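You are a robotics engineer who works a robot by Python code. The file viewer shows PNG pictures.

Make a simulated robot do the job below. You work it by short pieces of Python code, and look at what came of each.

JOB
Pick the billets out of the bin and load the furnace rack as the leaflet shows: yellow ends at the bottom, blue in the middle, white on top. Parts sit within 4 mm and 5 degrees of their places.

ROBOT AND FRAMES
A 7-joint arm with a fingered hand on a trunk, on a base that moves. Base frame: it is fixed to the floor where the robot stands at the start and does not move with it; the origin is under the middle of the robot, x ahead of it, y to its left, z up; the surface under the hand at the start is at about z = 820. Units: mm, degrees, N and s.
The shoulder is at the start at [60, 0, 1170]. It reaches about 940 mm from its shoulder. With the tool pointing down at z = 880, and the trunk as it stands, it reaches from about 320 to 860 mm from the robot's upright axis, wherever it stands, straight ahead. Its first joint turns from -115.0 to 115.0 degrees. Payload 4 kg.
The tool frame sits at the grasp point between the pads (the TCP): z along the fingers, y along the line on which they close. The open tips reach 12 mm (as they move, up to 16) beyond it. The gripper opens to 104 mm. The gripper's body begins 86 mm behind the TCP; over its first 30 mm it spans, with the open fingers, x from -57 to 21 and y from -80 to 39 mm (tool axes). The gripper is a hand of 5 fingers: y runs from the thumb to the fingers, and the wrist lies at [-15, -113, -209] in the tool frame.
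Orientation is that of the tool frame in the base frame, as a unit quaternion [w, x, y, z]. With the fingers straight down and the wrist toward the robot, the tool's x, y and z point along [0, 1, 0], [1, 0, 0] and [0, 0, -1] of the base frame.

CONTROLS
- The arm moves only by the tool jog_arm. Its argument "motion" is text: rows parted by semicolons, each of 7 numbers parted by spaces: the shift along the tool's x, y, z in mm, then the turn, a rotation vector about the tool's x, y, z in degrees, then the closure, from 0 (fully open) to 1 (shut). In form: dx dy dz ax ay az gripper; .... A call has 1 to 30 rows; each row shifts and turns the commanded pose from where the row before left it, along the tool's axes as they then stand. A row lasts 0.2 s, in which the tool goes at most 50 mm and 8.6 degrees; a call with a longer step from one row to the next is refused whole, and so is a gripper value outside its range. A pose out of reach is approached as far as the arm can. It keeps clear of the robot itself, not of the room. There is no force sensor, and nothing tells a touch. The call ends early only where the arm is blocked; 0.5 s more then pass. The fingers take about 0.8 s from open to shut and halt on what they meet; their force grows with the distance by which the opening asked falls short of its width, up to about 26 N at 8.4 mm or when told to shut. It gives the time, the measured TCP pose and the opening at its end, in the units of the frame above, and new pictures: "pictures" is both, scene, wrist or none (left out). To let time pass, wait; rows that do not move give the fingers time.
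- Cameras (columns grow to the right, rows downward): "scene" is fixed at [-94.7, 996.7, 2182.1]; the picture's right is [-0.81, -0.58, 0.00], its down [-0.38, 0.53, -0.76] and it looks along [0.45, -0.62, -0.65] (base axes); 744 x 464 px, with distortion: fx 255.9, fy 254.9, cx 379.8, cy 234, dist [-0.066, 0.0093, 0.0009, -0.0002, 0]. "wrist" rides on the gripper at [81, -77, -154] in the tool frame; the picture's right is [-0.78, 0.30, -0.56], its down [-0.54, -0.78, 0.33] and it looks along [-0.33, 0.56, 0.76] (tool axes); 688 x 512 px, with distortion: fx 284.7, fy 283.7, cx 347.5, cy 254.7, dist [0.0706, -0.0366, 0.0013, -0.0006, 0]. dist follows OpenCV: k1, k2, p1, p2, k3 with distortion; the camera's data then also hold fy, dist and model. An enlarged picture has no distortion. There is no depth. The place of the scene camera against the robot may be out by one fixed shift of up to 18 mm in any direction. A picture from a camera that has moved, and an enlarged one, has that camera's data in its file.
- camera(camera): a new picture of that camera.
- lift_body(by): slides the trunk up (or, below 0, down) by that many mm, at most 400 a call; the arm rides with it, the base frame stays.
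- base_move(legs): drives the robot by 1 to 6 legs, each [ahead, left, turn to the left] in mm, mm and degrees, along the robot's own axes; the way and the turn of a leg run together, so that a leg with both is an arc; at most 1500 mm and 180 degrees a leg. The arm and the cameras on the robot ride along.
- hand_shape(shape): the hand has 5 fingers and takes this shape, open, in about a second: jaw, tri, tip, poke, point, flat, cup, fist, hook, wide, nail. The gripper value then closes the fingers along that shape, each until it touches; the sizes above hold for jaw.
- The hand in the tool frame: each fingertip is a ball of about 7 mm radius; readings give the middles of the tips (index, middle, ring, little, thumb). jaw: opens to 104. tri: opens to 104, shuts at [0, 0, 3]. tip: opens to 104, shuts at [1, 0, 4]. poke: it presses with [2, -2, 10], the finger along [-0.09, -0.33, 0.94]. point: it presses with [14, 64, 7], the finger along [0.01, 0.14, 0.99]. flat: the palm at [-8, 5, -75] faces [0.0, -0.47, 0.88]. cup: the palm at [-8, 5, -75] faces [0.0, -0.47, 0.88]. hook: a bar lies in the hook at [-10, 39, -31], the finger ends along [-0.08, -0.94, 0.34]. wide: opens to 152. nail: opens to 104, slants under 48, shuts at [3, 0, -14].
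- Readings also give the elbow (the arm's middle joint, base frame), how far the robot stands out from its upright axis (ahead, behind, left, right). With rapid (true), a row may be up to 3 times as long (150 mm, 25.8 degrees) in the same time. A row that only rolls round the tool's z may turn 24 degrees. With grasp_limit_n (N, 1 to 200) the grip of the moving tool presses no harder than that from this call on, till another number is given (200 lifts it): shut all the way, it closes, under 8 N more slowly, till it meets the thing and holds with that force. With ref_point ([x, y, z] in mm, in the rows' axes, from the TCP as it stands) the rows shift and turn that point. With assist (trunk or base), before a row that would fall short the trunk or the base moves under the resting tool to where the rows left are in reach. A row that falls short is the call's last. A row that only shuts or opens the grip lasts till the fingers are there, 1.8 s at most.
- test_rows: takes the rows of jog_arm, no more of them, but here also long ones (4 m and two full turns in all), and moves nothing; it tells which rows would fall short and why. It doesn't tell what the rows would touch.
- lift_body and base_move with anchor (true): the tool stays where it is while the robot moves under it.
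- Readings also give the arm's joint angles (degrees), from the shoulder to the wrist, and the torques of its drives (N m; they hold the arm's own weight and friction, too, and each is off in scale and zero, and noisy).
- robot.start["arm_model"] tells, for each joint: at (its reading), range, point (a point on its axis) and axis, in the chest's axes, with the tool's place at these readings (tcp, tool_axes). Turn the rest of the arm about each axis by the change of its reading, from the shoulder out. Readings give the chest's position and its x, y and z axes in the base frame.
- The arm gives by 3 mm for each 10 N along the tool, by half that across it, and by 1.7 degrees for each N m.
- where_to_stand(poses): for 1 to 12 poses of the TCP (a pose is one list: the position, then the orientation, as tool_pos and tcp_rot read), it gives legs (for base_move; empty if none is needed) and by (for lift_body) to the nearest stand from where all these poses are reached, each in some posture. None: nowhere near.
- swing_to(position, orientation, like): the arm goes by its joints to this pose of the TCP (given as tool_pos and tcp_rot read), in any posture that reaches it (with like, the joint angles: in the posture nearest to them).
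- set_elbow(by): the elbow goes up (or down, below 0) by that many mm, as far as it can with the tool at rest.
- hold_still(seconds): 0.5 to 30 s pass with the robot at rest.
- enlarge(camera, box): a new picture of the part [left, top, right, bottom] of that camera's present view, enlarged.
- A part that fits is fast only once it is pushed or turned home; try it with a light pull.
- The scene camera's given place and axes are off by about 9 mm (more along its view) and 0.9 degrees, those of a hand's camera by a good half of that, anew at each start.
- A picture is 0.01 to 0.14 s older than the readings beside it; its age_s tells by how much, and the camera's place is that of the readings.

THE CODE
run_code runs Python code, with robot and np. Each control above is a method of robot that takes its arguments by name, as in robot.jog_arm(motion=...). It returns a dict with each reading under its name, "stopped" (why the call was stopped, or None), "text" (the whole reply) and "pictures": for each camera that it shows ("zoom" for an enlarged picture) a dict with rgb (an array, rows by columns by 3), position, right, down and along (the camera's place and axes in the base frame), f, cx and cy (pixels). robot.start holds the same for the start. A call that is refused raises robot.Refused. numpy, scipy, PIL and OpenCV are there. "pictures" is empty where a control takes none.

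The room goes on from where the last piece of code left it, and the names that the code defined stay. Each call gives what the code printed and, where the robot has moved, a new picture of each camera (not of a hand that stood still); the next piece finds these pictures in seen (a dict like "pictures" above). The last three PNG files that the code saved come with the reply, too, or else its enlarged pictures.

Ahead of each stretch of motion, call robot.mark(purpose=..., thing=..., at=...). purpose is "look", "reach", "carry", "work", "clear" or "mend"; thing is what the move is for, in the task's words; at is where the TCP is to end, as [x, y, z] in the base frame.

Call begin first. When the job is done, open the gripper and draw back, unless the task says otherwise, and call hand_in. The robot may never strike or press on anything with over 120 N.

Request:
begin()

```text
The code runs in /workdir/runs/start0.
time_s: 0.0
tool_pos: [517.8, 200.0, 1142.1]
tcp_rot: [-0.001, 0.706, 0.708, -0.001]
width: 103.8
shape: jaw
fingertips: [[6.2, 58.2, 3.2], [-11.3, 59.1, 3.9], [-27.7, 59.4, 0.2], [-43.1, 57.7, -18.6], [-0.2, -58.5, 2.0]]
joint angles: [-50.2, 13.8, -25.3, 104.3, -19.8, 31.2, 41.4]
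joint torques: [-0.07, -10.94, -1.03, -8.36, -0.3, -0.74, -0.01]
elbow: [114.2, 63.5, 1509.3]
trunk travel left (down, up): [-750.0, 240.0]
robot x, y, heading: [-2.9, 1.2, 0.1]
stands out: [593.0, 276.0, 276.0, 276.0]
chest position: [1.5, 1.4, 1169.9]
chest axes: [[1.0, 0.0, -0.001], [0.0, 1.0, -0.0012], [0.001, 0.0012, 1.0]]
at 0 s; pictures: scene, wrist
```

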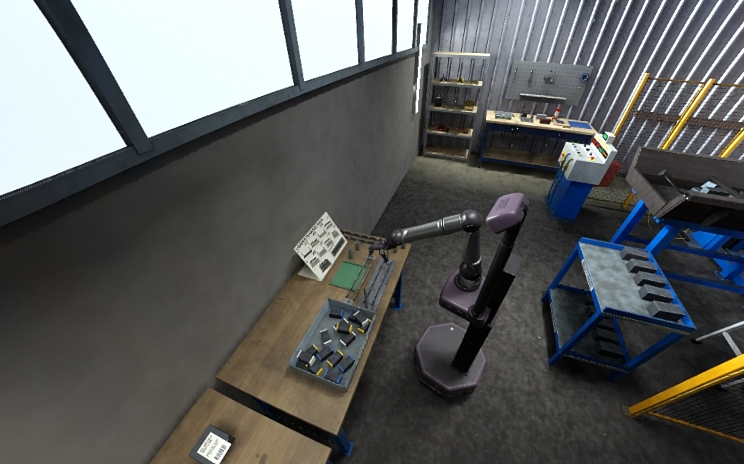

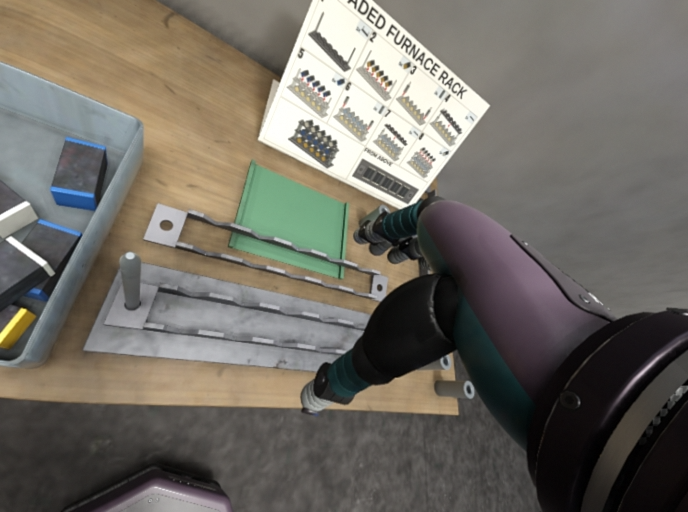

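```python
import numpy as np, cv2
from PIL import Image
print(robot.start.keys())
print(robot.start['arm_model'])
def save(p,name):
    Image.fromarray(p['rgb']).save(name)
r=robot.enlarge(camera='wrist',box=[250,0,500,215]); save(r['pictures']['zoom'],'a.png'); print(r['text']); print({k:v for k,v in r['pictures']['zoom'].items() if k!='rgb'}, r['pictures']['zoom']['rgb'].shape)
r=robot.enlarge(camera='scene',box=[270,200,430,400]); save(r['pictures']['zoom'],'b.png')
print({k:v for k,v in robot.start['pictures']['wrist'].items() if k!='rgb'})
print({k:v for k,v in robot.start['pictures']['scene'].items() if k!='rgb'})
```

```text
dict_keys(['stopped', 'text', 'time_s', 'tool_pos', 'tcp_rot', 'width', 'shape', 'fingertips', 'joint angles', 'joint torques', 'elbow', 'trunk travel left (down, up)', 'robot x, y, heading', 'stands out', 'chest position', 'chest axes', 'pictures', 'arm_model'])
{'at': [-50.18, 13.85, -25.32, 104.27, -19.82, 31.2, 41.35], 'range': [[-112.0, 112.0], [-18.0, 155.0], [-147.0, 147.0], [2.0, 152.0], [-164.0, 164.0], [-115.0, 115.0], [-172.0, 172.0]], 'point': [[58.9, -1.3, -99.8], [58.8, -1.5, 0.2], [74.8, 17.7, 102.2], [112.2, 62.5, 340.1], [204.6, 100.9, 290.0], [401.1, 182.6, 183.4], [443.3, 182.7, 127.5]], 'axis': [[0.001, 0.0012, -1.0], [-0.7681, 0.6404, 0.0], [0.1523, 0.1826, 0.9713], [-0.4283, 0.8979, -0.1017], [0.8257, 0.3431, -0.4478], [-0.5274, 0.7512, -0.3968], [0.6025, 0.0014, -0.7981]], 'slides': [False, False, False, False, False, False, False], 'tcp': [514.8, 197.9, -25.7], 'tool_axes': [[-0.0001, 1.0, 0.0017], [1.0, 0.0001, 0.0009], [0.0009, 0.0017, -1.0]]}
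2.44 times; it has an f, cx and cy of its own
{'position': array([ 440.6,  282.9, 1295.4]), 'right': array([ 0.2986, -0.774 ,  0.5583]), 'down': array([-0.7767, -0.5371, -0.3292]), 'along': array([ 0.5546, -0.3353, -0.7616]), 'f': 694.1, 'cx': 278.8, 'cy': 605.4, 'age_s': 0.024} (510, 688, 3)
{'position': array([ 440.6,  282.9, 1295.4]), 'right': array([ 0.2986, -0.774 ,  0.5583]), 'down': array([-0.7767, -0.5371, -0.3292]), 'along': array([ 0.5546, -0.3353, -0.7616]), 'f': 284.7, 'cx': 347.5, 'cy': 254.7, 'fy': 283.7, 'dist': array([ 0.0706, -0.0366,  0.0013, -0.0006,  0.    ]), 'model': 'radial', 'age_s': 0.024}
{'position': array([ -94.7,  996.7, 2182.1]), 'right': array([-0.8116, -0.5842,  0.    ]), 'down': array([-0.3785,  0.5259, -0.7617]), 'along': array([ 0.445 , -0.6182, -0.648 ]), 'f': 255.9, 'cx': 379.8, 'cy': 234.0, 'fy': 254.9, 'dist': array([-0.066 ,  0.0093,  0.0009, -0.0002,  0.    ]), 'model': 'radial', 'age_s': 0.042}
at 0 s; pictures: a.png, b.png
```

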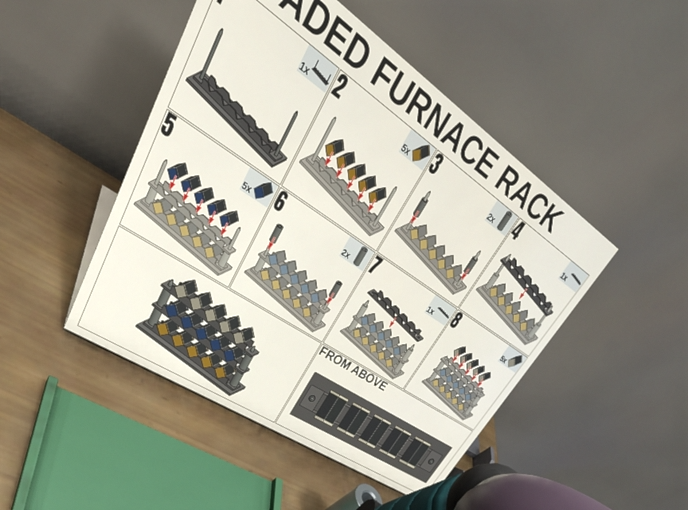

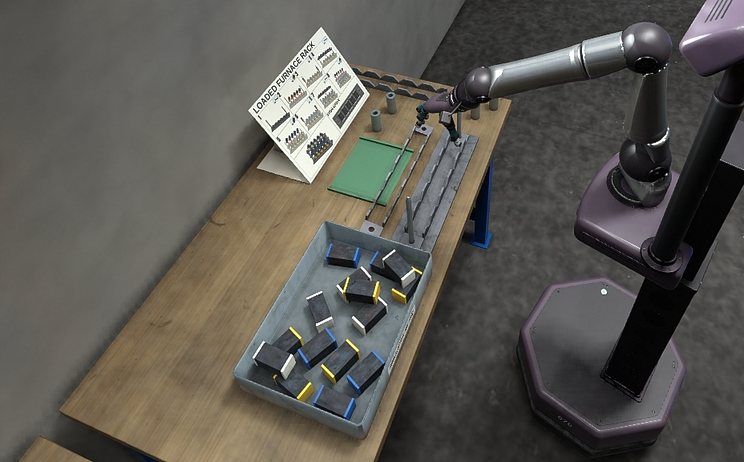

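```python
r=robot.enlarge(camera='wrist',box=[290,0,400,85]); save(r['pictures']['zoom'],'a.png')
r=robot.enlarge(camera='wrist',box=[375,55,485,170]); save(r['pictures']['zoom'],'b.png')
r=robot.enlarge(camera='wrist',box=[275,60,390,175]); save(r['pictures']['zoom'],'c.png')
```

```text
at 0 s; pictures: a.png, b.png, c.png
```

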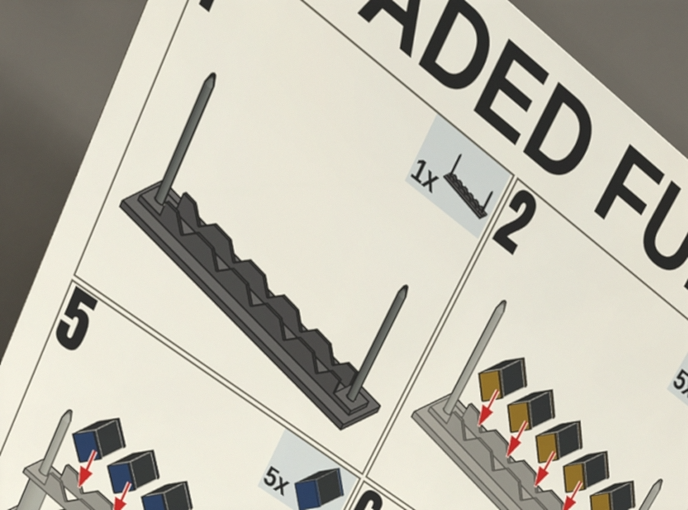

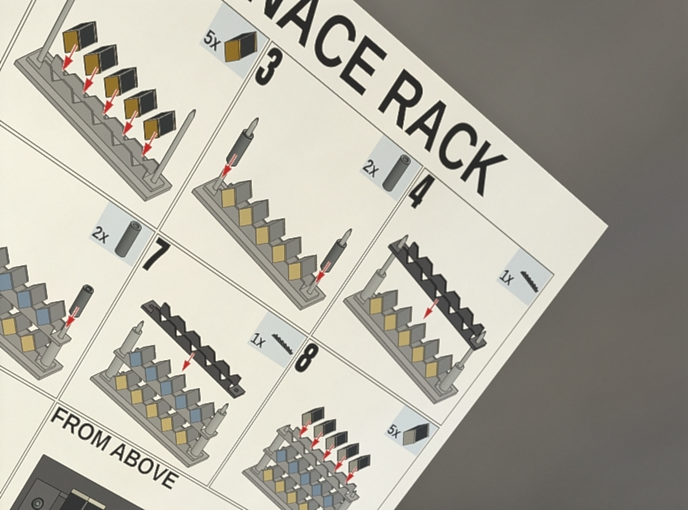

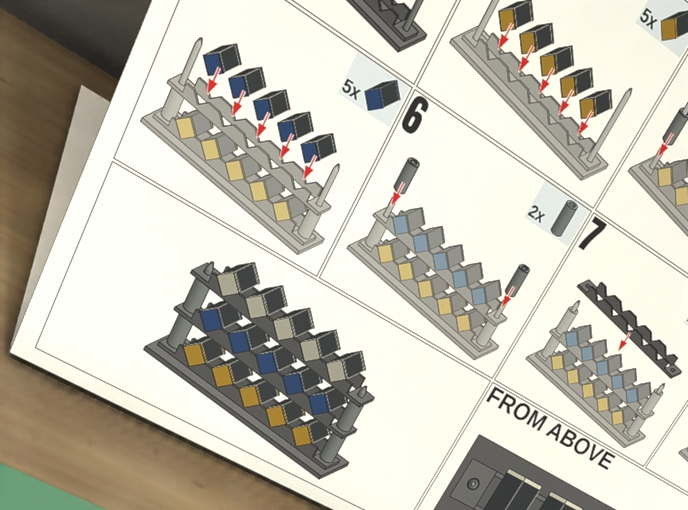

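```python
r=robot.enlarge(camera='wrist',box=[340,120,450,205]); save(r['pictures']['zoom'],'a.png')
r=robot.enlarge(camera='scene',box=[280,290,390,395]); save(r['pictures']['zoom'],'b.png')
r=robot.enlarge(camera='scene',box=[320,220,420,315]); save(r['pictures']['zoom'],'c.png')
```

```text
at 0 s; pictures: a.png, b.png, c.png
```

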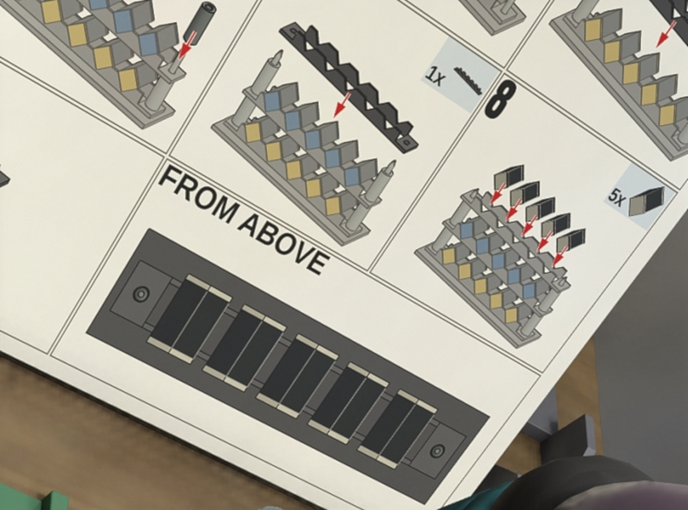

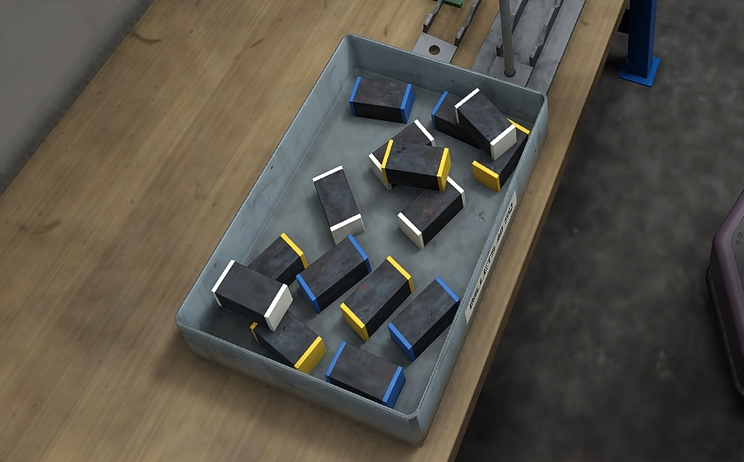

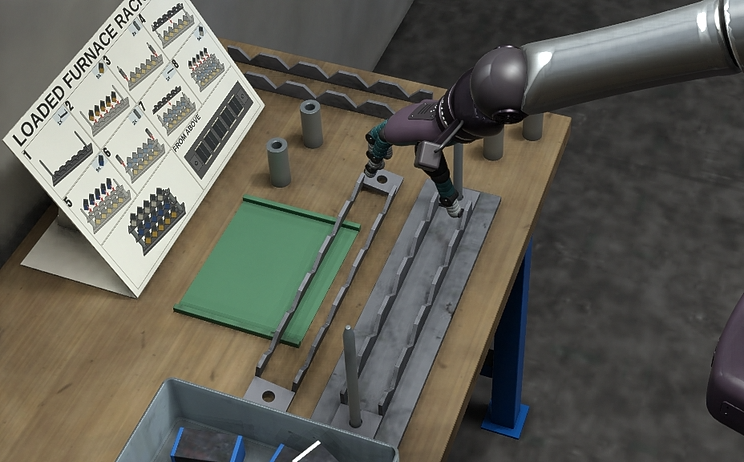

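```python
import pickle, copy
from scipy.spatial.transform import Rotation as Rot
from scipy.optimize import least_squares
np.set_printoptions(precision=2,suppress=True,linewidth=160)
def camR(p):
    R=np.array([p['right'],p['down'],p['along']],float).T
    u,s,vt=np.linalg.svd(R); return u@vt
def K_of(p):
    return np.array([[p['f'],0,p['cx']],[0,p.get('fy',p['f']),p['cy']],[0,0,1.]])
def ray(p,uv):
    uv=np.array(uv,float).reshape(-1,1,2)
    d=p.get('dist',np.zeros(5))
    n=cv2.undistortPoints(uv,K_of(p),np.array(d,float)).reshape(-1,2)
    v=np.c_[n,np.ones(len(n))]@camR(p).T
    return v/np.linalg.norm(v,axis=1,keepdims=True)
def proj(p,P):
    P=np.array(P,float).reshape(-1,3)
    c=(P-np.array(p['position']))@camR(p)
    x=c[:,0]/c[:,2]; y=c[:,1]/c[:,2]
    if 'dist' in p:
        k1,k2,p1,p2,k3=p['dist']; r2=x*x+y*y; f=1+k1*r2+k2*r2*r2+k3*r2**3
        x,y=x*f+2*p1*x*y+p2*(r2+2*x*x), y*f+p1*(r2+2*y*y)+2*p2*x*y
    return np.c_[x*p['f']+p['cx'],y*p.get('fy',p['f'])+p['cy']]
def onz(p,uv,z):
    d=ray(p,uv); o=np.array(p['position'],float)
    return o+d*((z-o[2])/d[:,2])[:,None]
def ortho(p,z,xr,yr,s=1.0):
    # picture: up = +x, left = +y
    xs=np.arange(xr[1],xr[0],-1/s); ys=np.arange(yr[1],yr[0],-1/s)
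    X,Y=np.meshgrid(xs,ys,indexing='ij')
    uv=proj(p,np.c_[X.ravel(),Y.ravel(),np.full(X.size,z)]).astype(np.float32)
    im=cv2.remap(p['rgb'],uv[:,0].reshape(X.shape),uv[:,1].reshape(X.shape),cv2.INTER_CUBIC)
    return im
def grid(im,xr,yr,s,step=50):
    im=im.copy()
    for x in np.arange(np.ceil(xr[0]/step)*step,xr[1],step):
        r=int((xr[1]-x)*s); cv2.line(im,(0,r),(12,r),(255,0,0),1); cv2.putText(im,str(int(x)),(12,r+4),0,0.4,(255,0,0),1)
    for y in np.arange(np.ceil(yr[0]/step)*step,yr[1],step):
        c=int((yr[1]-y)*s); cv2.line(im,(c,0),(c,12),(255,0,0),1); cv2.putText(im,str(int(y)),(c-12,24),0,0.4,(255,0,0),1)
    return im
S0=robot.enlarge(camera='scene',box=[270,200,430,400])['pictures']['zoom']
W0=robot.camera(camera='wrist')['pictures']['wrist']
xr=(300,1000);yr=(-400,800)
Image.fromarray(grid(ortho(S0,820,xr,yr),xr,yr,1)).save('a.png')
Image.fromarray(grid(ortho(W0,820,xr,yr),xr,yr,1)).save('b.png')
```

```text
at 0 s; pictures: a.png, b.png
```

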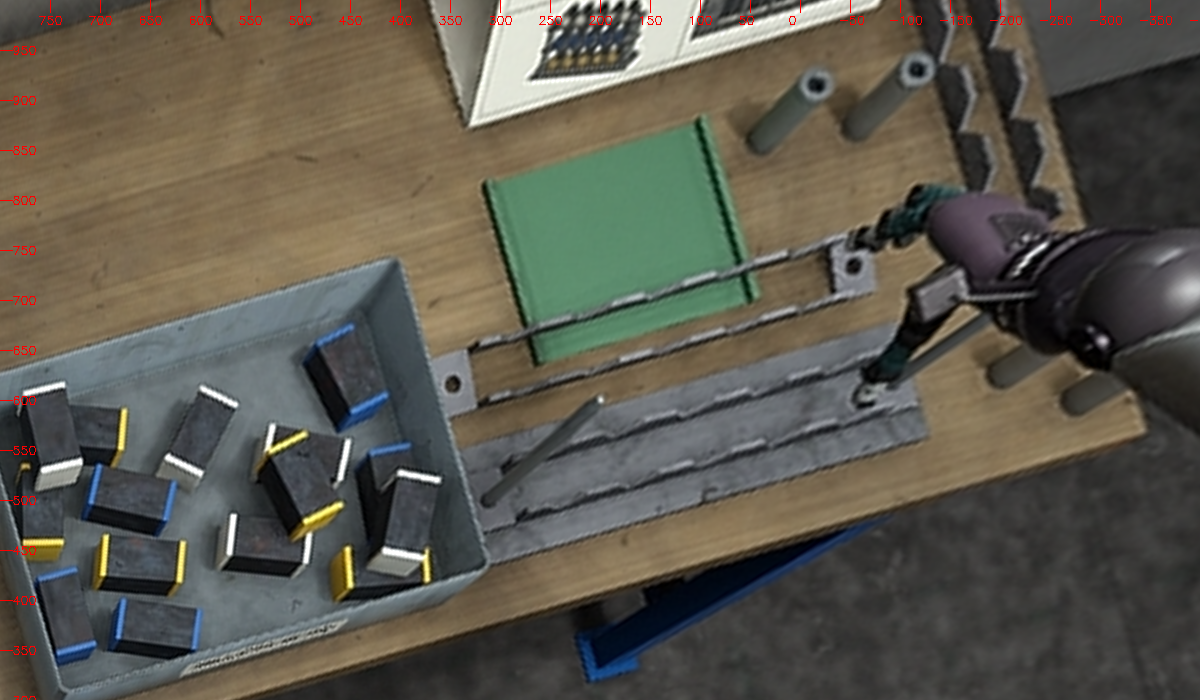

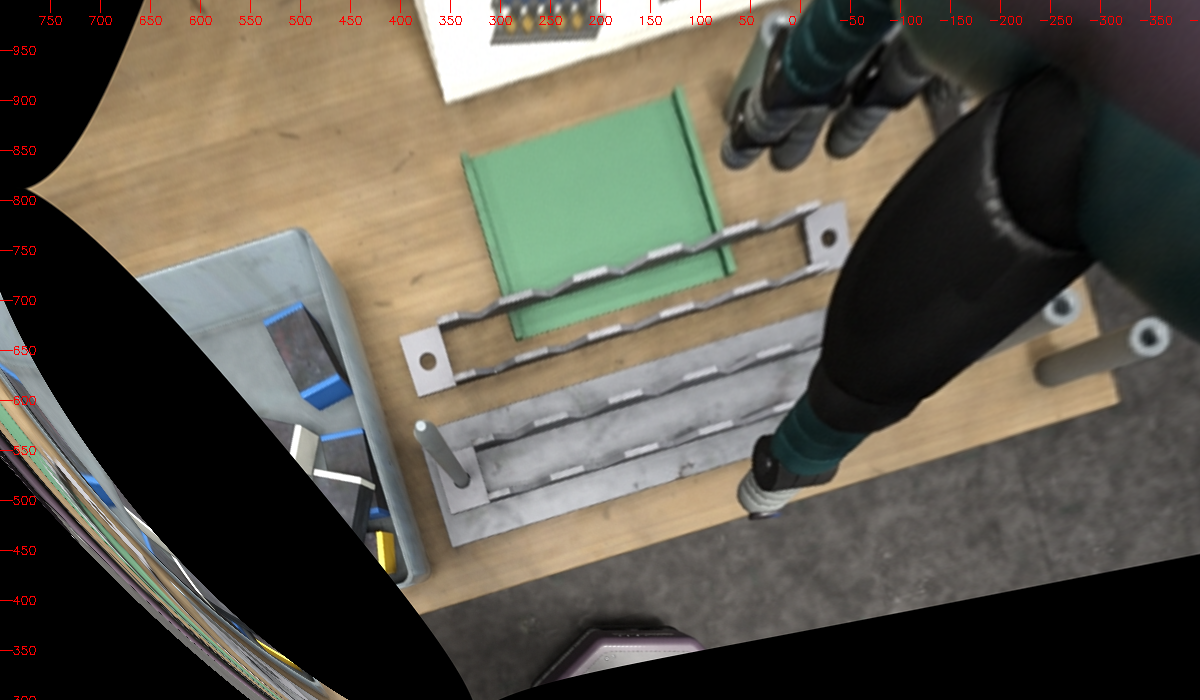

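```python
r=robot.enlarge(camera='wrist',box=[130,150,290,290]); save(r['pictures']['zoom'],'a.png')
r=robot.enlarge(camera='wrist',box=[270,190,410,320]); save(r['pictures']['zoom'],'b.png')
r=robot.enlarge(camera='wrist',box=[70,240,240,380]); save(r['pictures']['zoom'],'c.png')
```

```text
at 0 s; pictures: a.png, b.png, c.png
```

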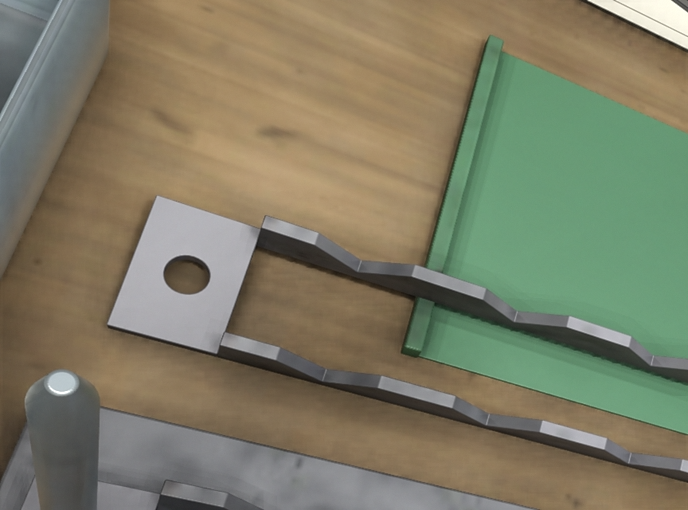

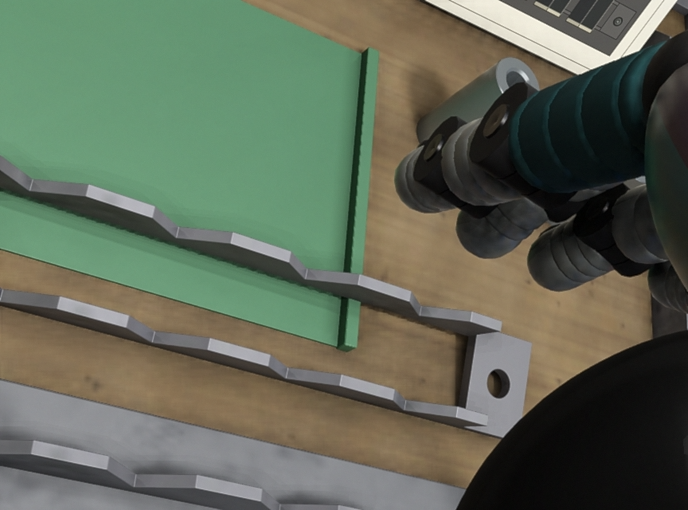

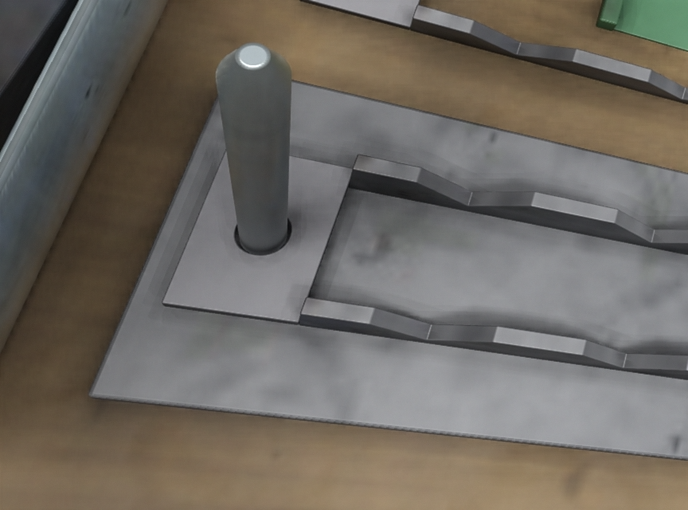

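```python
def mosaic(cam,box,scale=6):
    W,H=(744,464) if cam=='scene' else (688,512)
    base=dict(robot.start['pictures'][cam])
    tw,th=W/scale,H/scale
    l,t,r_,b=box
    nx=int(np.ceil((r_-l-tw)/(tw*0.85)))+1 if r_-l>tw else 1
    ny=int(np.ceil((b-t-th)/(th*0.85)))+1 if b-t>th else 1
    tiles=[]
    for x0 in np.linspace(l,max(l,r_-tw),nx):
        for y0 in np.linspace(t,max(t,b-th),ny):
            bx=[int(round(x0)),int(round(y0)),min(W,int(round(x0+tw))),min(H,int(round(y0+th)))]
            tiles.append(robot.enlarge(camera=cam,box=bx)['pictures']['zoom'])
    f=base['f']*scale
    ext=np.array([[(0-q['cx'])/q['f'],(0-q['cy'])/q['f'],(q['rgb'].shape[1]-1-q['cx'])/q['f'],(q['rgb'].shape[0]-1-q['cy'])/q['f']] for q in tiles])
    x0,y0=ext[:,0].min(),ext[:,1].min(); x1,y1=ext[:,2].max(),ext[:,3].max()
    w,h=int((x1-x0)*f),int((y1-y0)*f)
    out=dict(position=np.array(tiles[0]['position'],float),right=tiles[0]['right'],down=tiles[0]['down'],along=tiles[0]['along'],f=f,cx=-x0*f,cy=-y0*f,cam=cam)
    acc=np.zeros((h,w,3),np.float32); wt=np.zeros((h,w),np.float32)
    for q in tiles:
        s=f/q['f']; M=np.array([[s,0,out['cx']-s*q['cx']],[0,s,out['cy']-s*q['cy']]])
        hh,ww=q['rgb'].shape[:2]
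        m=np.minimum.outer(np.minimum(np.arange(hh),np.arange(hh)[::-1]),np.minimum(np.arange(ww),np.arange(ww)[::-1])).astype(np.float32)
        m=np.minimum(m,30)**2
        mm=cv2.warpAffine(m,M,(w,h),flags=cv2.INTER_LINEAR)
        acc+=cv2.warpAffine(q['rgb'],M,(w,h),flags=cv2.INTER_CUBIC,borderMode=cv2.BORDER_REPLICATE).astype(np.float32)*mm[...,None]; wt+=mm
    out['rgb']=np.clip(acc/np.maximum(wt,1e-6)[...,None],0,255).astype(np.uint8)
    return out
import time
t=time.time()
SM0=mosaic('scene',[275,205,425,400]); print(SM0['rgb'].shape,time.time()-t)
WM0=mosaic('wrist',[0,40,500,430],3); print(WM0['rgb'].shape,time.time()-t)
save(SM0,'a.png'); save(WM0,'b.png')
```

```text
(1213, 958, 3) 3.741530179977417
(1179, 1513, 3) 9.582617282867432
at 0 s; pictures: a.png, b.png
```

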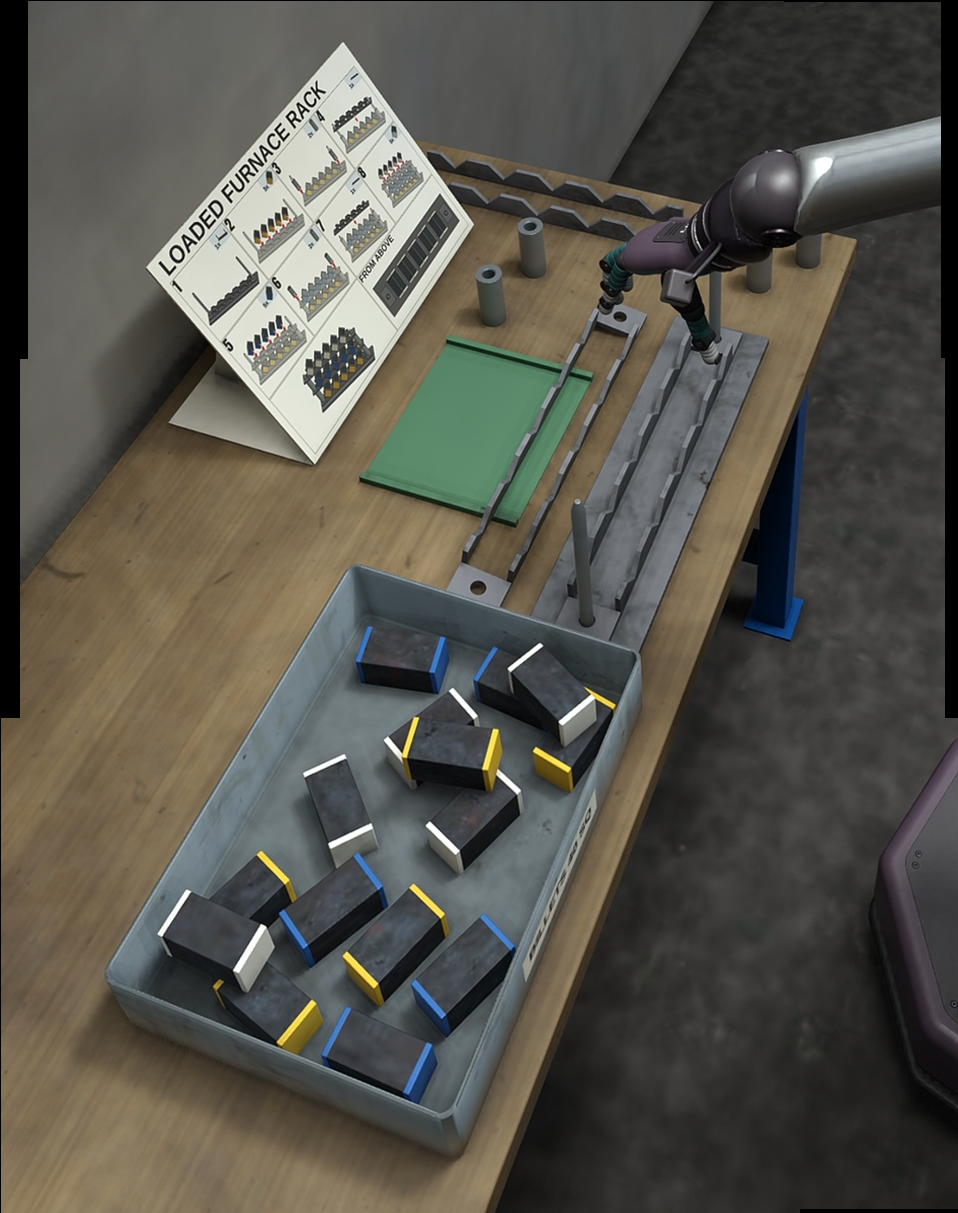

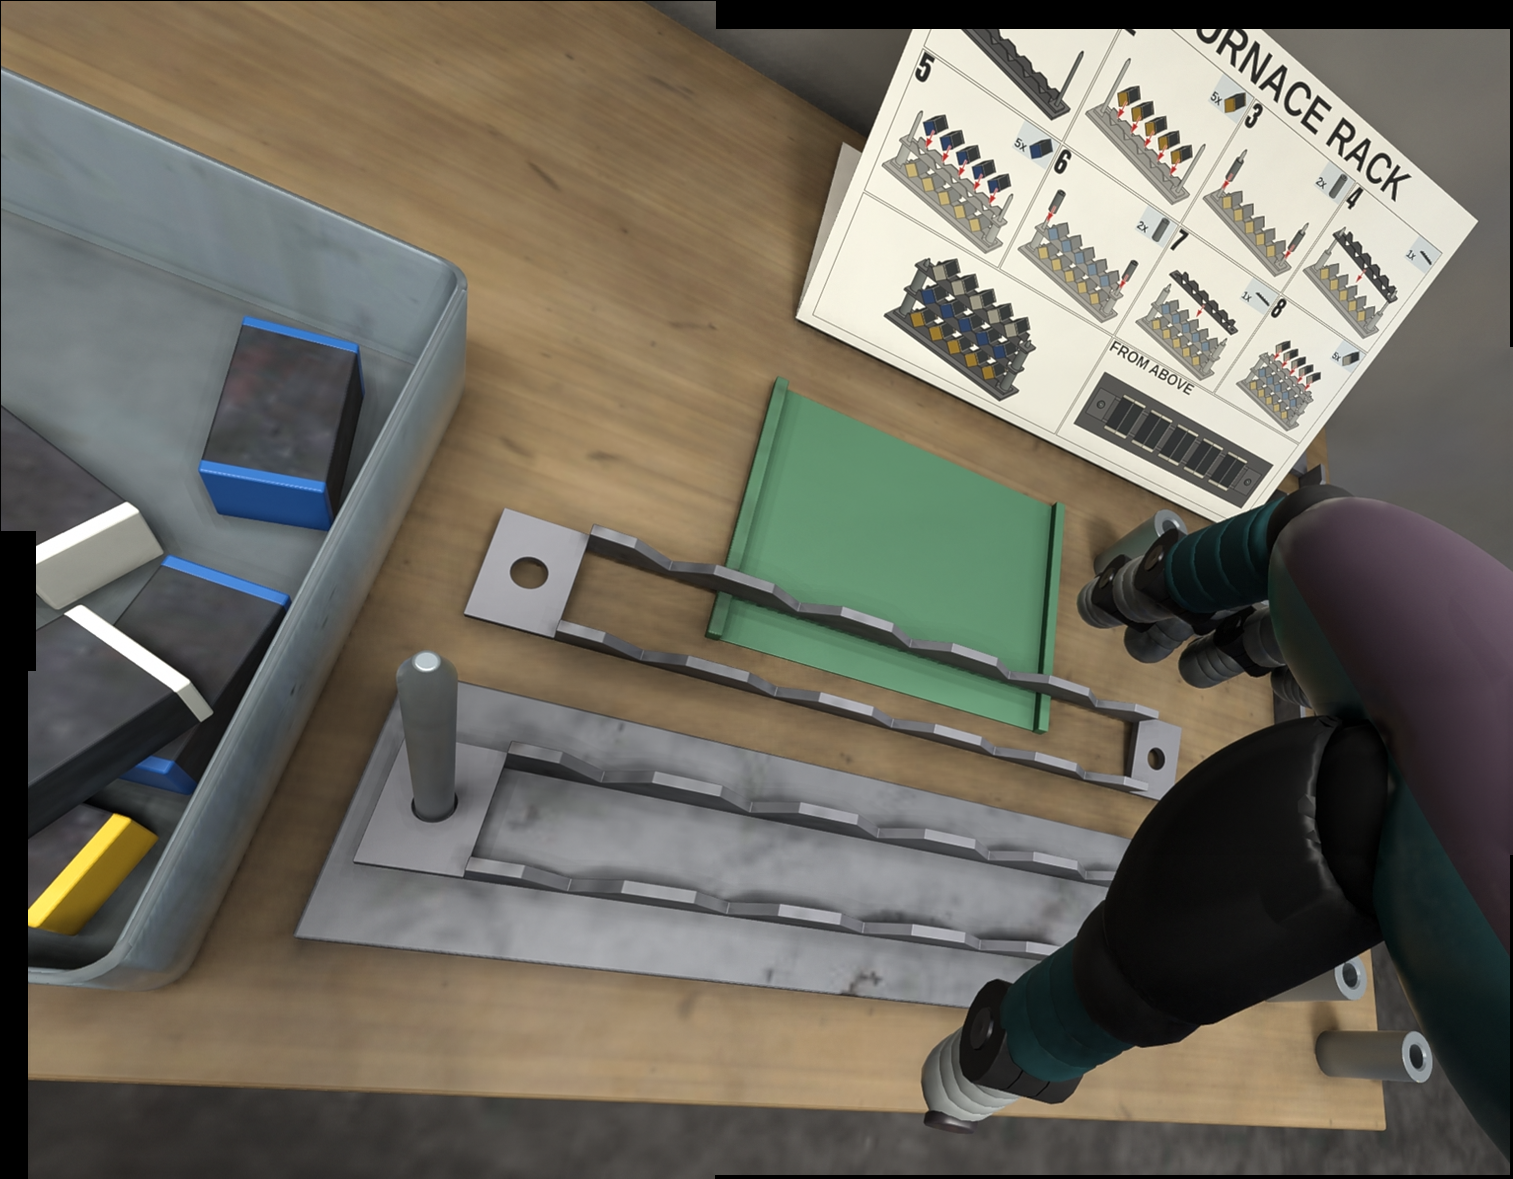

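```python
def patches(p,pts,half=20,z=5,ncol=7,marks=None):
    out=[]
    for i,(u,v) in enumerate(pts):
        M=np.array([[z,0,(half-u)*z],[0,z,(half-v)*z]],float)
        im=cv2.warpAffine(p['rgb'],M,(2*half*z,2*half*z),flags=cv2.INTER_CUBIC)
        c=half*z
        for a,b in (((c-14,c),(c-4,c)),((c+4,c),(c+14,c)),((c,c-14),(c,c-4)),((c,c+4),(c,c+14))): cv2.line(im,a,b,(255,0,0),1)
        cv2.putText(im,'%d (%.0f,%.0f)'%(i,u,v),(3,14),0,0.45,(255,0,255),1)
        im[0,:]=255; im[:,0]=255
        out.append(im)
    while len(out)%ncol: out.append(np.zeros_like(out[0]))
    return np.vstack([np.hstack(out[i:i+ncol]) for i in range(0,len(out),ncol)])
cS=[(313,463),(344,43),(361,479),(517,523),(447,339),(592,377),(478,587),(620,316),(578,502),(488,273),(857,240),(368,626),(447,639),(495,648),(541,644),(509,671),(606,305),(709,355)]
cW=[(796,317),(1478,221),(778,378),(707,633),(1060,504),(1047,731),(529,573),(1156,759),(426,661),(1167,525),(1385,1129),(246,317),(324,489),(168,556),(188,680),(75,605),(1108,597),(958,1080)]
Image.fromarray(patches(SM0,cS,ncol=6)).save('a.png'); Image.fromarray(patches(WM0,cW,half=33,z=3,ncol=6)).save('b.png')
print(proj(WM0,[np.array(robot.start['tool_pos'])+Rot.from_quat(np.roll(robot.start['tcp_rot'],-1)).apply(f) for f in robot.start['fingertips']]))
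print(proj(SM0,[np.array(robot.start['tool_pos'])+Rot.from_quat(np.roll(robot.start['tcp_rot'],-1)).apply(f) for f in robot.start['fingertips']]))
```

```text
[[1107.51  611.02]
 [1156.62  645.96]
 [1210.65  673.3 ]
 [1302.79  686.87]
 [ 969.64 1103.1 ]]
[[580.35 308.63]
 [590.88 298.19]
 [600.91 285.56]
 [611.45 263.16]
 [684.44 356.  ]]
at 0 s; pictures: a.png, b.png
```

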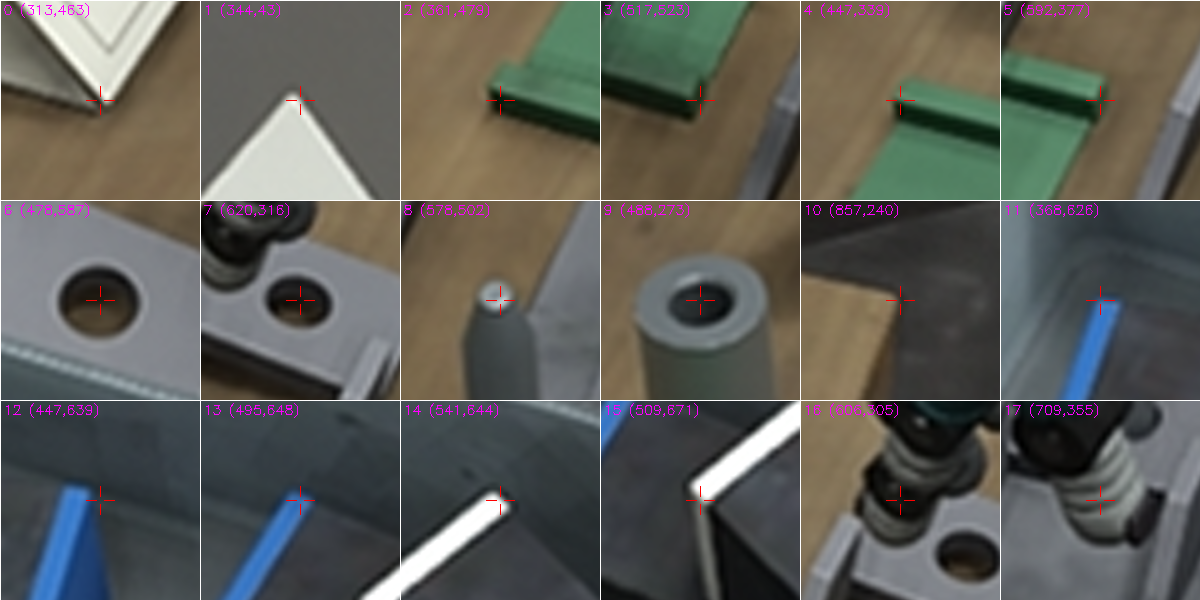

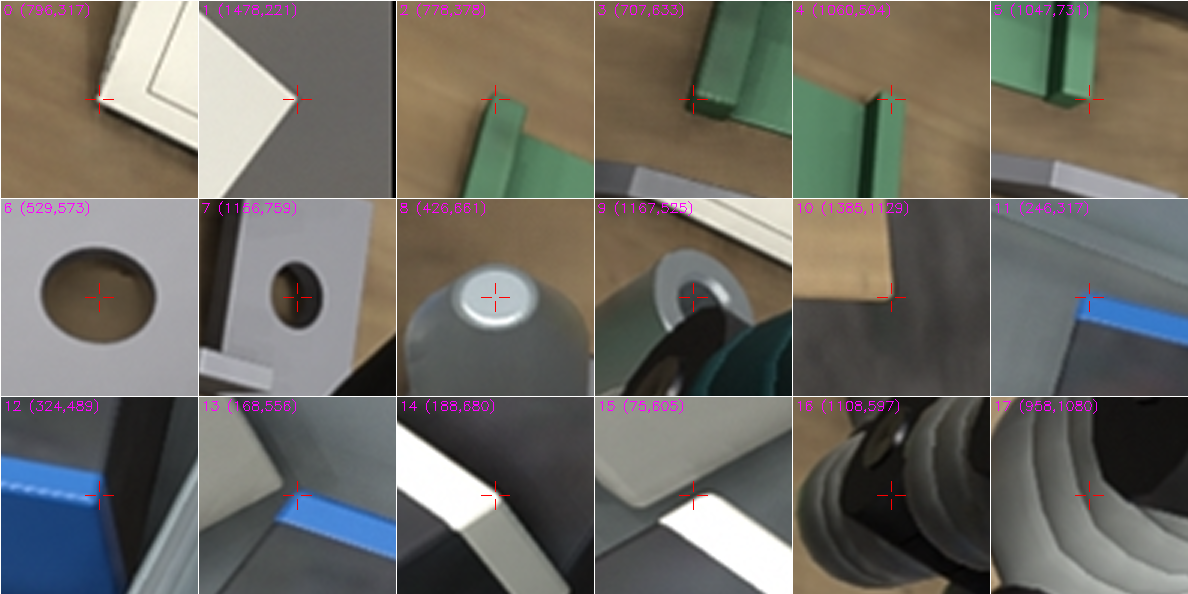

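```python
def q2R(q): return Rot.from_quat(np.roll(np.array(q,float),-1)).as_matrix()
def R2q(R): return np.roll(Rot.from_matrix(R).as_quat(),1)
def corr(p,c):
    # c: shift (cam axes, mm), rotvec (cam axes, deg)
    q=dict(p); R=camR(p); R2=R@Rot.from_rotvec(np.radians(c[3:6])).as_matrix()
    q['position']=np.array(p['position'],float)+R@np.array(c[:3]); q['right'],q['down'],q['along']=R2.T
    return q
cS=np.array([(313.5,463),(342.5,41.5),(359,476.5),(515.5,522),(448.5,334.5),(592,378),(477.6,587.3),(619.6,316.3),(577.2,501.3),(488.2,273.6),(856.5,239),(367,625.5),(445,638),(493,646),(541,642.5),(507,669),(605,306),(709,356)])
cW=np.array([(796,317),(1478,221),(777.5,376),(707,630),(1064.5,503),(1039,729.5),(529,572.5),(1155.7,758.5),(426,660.5),(1170,525),(1385,1130),(360,345),(325,487),(291,596),(189,680),(79,604),(1103,603),(958,1087)])
T0p=np.array(robot.start['tool_pos']); T0R=q2R(robot.start['tcp_rot'])
tips0=T0p+np.array(robot.start['fingertips'])@T0R.T
def tri(ps,uvs):
    A=np.zeros((3,3));b=np.zeros(3)
    for p,uv in zip(ps,uvs):
        d=ray(p,uv)[0]; M=np.eye(3)-np.outer(d,d); w=1/np.linalg.norm(np.array(p['position'])-[600,200,850])*p['f']; A+=M*w*w; b+=M@np.array(p['position'])*w*w
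    return np.linalg.solve(A,b)
def res(x):
    s=corr(SM0,x[:6]); w=corr(WM0,x[6:12]); P=x[12:].reshape(-1,3)
    r=[(proj(s,P)-cS[:16]).ravel()/0.8,(proj(w,P)-cW[:16]).ravel()/1.2]
    r.append((proj(s,tips0[[0,4]])-cS[16:]).ravel()/2)
    r.append((proj(w,tips0[[0,1,2,4]])-[(1103,603),(1150,637),(1204,662),(958,1087)]).ravel()/4)
    r+= [x[:3]/12,x[3:6]/0.6,x[6:9]/3,x[9:12]/0.35,[(P[10,2]-820)/4,(P[0,2]-P[10,2]-2)/1.5]]
    return np.concatenate(r)
P0=np.array([tri([SM0,WM0],[a,b]) for a,b in zip(cS[:16],cW[:16])])
o=least_squares(res,np.r_[np.zeros(12),P0.ravel()],loss='soft_l1')
CS=o.x[:6].copy(); CW=o.x[6:12].copy(); print(CS,CW); P=o.x[12:].reshape(-1,3); print(P); print(o.fun)
print(np.linalg.norm(P[6]-P[7]),np.linalg.norm(P[11]-P[12]),np.linalg.norm(P[14]-P[15]))
```

```text
[-1.4   2.33  5.05  0.04 -0.92  0.05] [ 1.83  1.85 -0.81 -0.21 -0.03 -0.12]
[[ 895.06  350.24  820.82]
 [1158.84   -6.95 1084.76]
 [ 837.97  335.42  824.88]
 [ 655.97  281.37  826.97]
 [ 901.12  119.93  830.9 ]
 [ 721.82   67.5   822.5 ]
 [ 632.78  367.35  827.23]
 [ 751.97  -26.06  830.05]
 [ 514.44  335.07 1025.85]
 [ 878.11   64.23  902.26]
 [ 594.59 -325.93  818.94]
 [ 676.15  478.73  856.04]
 [ 607.1   444.1   855.48]
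 [ 559.53  422.42  856.17]
 [ 506.38  411.19  897.53]
 [ 513.62  450.49  895.84]]
[ 0.37  0.69  0.06 -0.08 -0.01 -0.01 -0.29 -0.2  -0.04 -0.25 -0.6  -0.59  0.43  0.27  0.03  0.07 -0.06 -0.03  0.   -0.03  0.03  0.19  0.56  0.51 -2.82 -0.82
  0.79  0.34 -1.33 -0.32  0.16  0.07  0.52 -0.51 -0.08 -0.03 -0.01  0.01 -0.1   0.25 -0.22  0.1  -0.35  0.63  0.13 -0.34  0.06 -0.04 -0.01  0.03 -0.03  0.
  0.16 -0.07  0.24 -0.44 -0.29  0.98  0.11 -0.47 -0.07  0.52  0.02 -0.09  0.6   0.81  0.85 -0.42 -0.52 -0.5  -0.   -0.22 -0.04  0.39  0.49 -0.1  -0.12  0.19
  0.42  0.06 -1.53  0.08  0.61  0.62 -0.27 -0.6  -0.1  -0.35 -0.26 -0.08]
411.0780631263619 77.25438925451718 39.992500099078065
at 0 s; pictures: none, as the robot has not moved
```

```python
SC0=corr(SM0,CS); WC0=corr(WM0,CW)
xr=(300,780);yr=(360,880)
Image.fromarray(grid(ortho(SC0,857,xr,yr,2.5),xr,yr,2.5,20)).save('a.png')
def crop(p,box,z=2,step=20):
    l,t,r,b=box
    M=np.array([[z,0,-l*z],[0,z,-t*z]],float)
    im=cv2.warpAffine(p['rgb'],M,(int((r-l)*z),int((b-t)*z)),flags=cv2.INTER_CUBIC)
    return im
Image.fromarray(crop(SC0,[90,550,660,1170],2)).save('b.png')
```

```text
at 0 s; pictures: a.png, b.png
```

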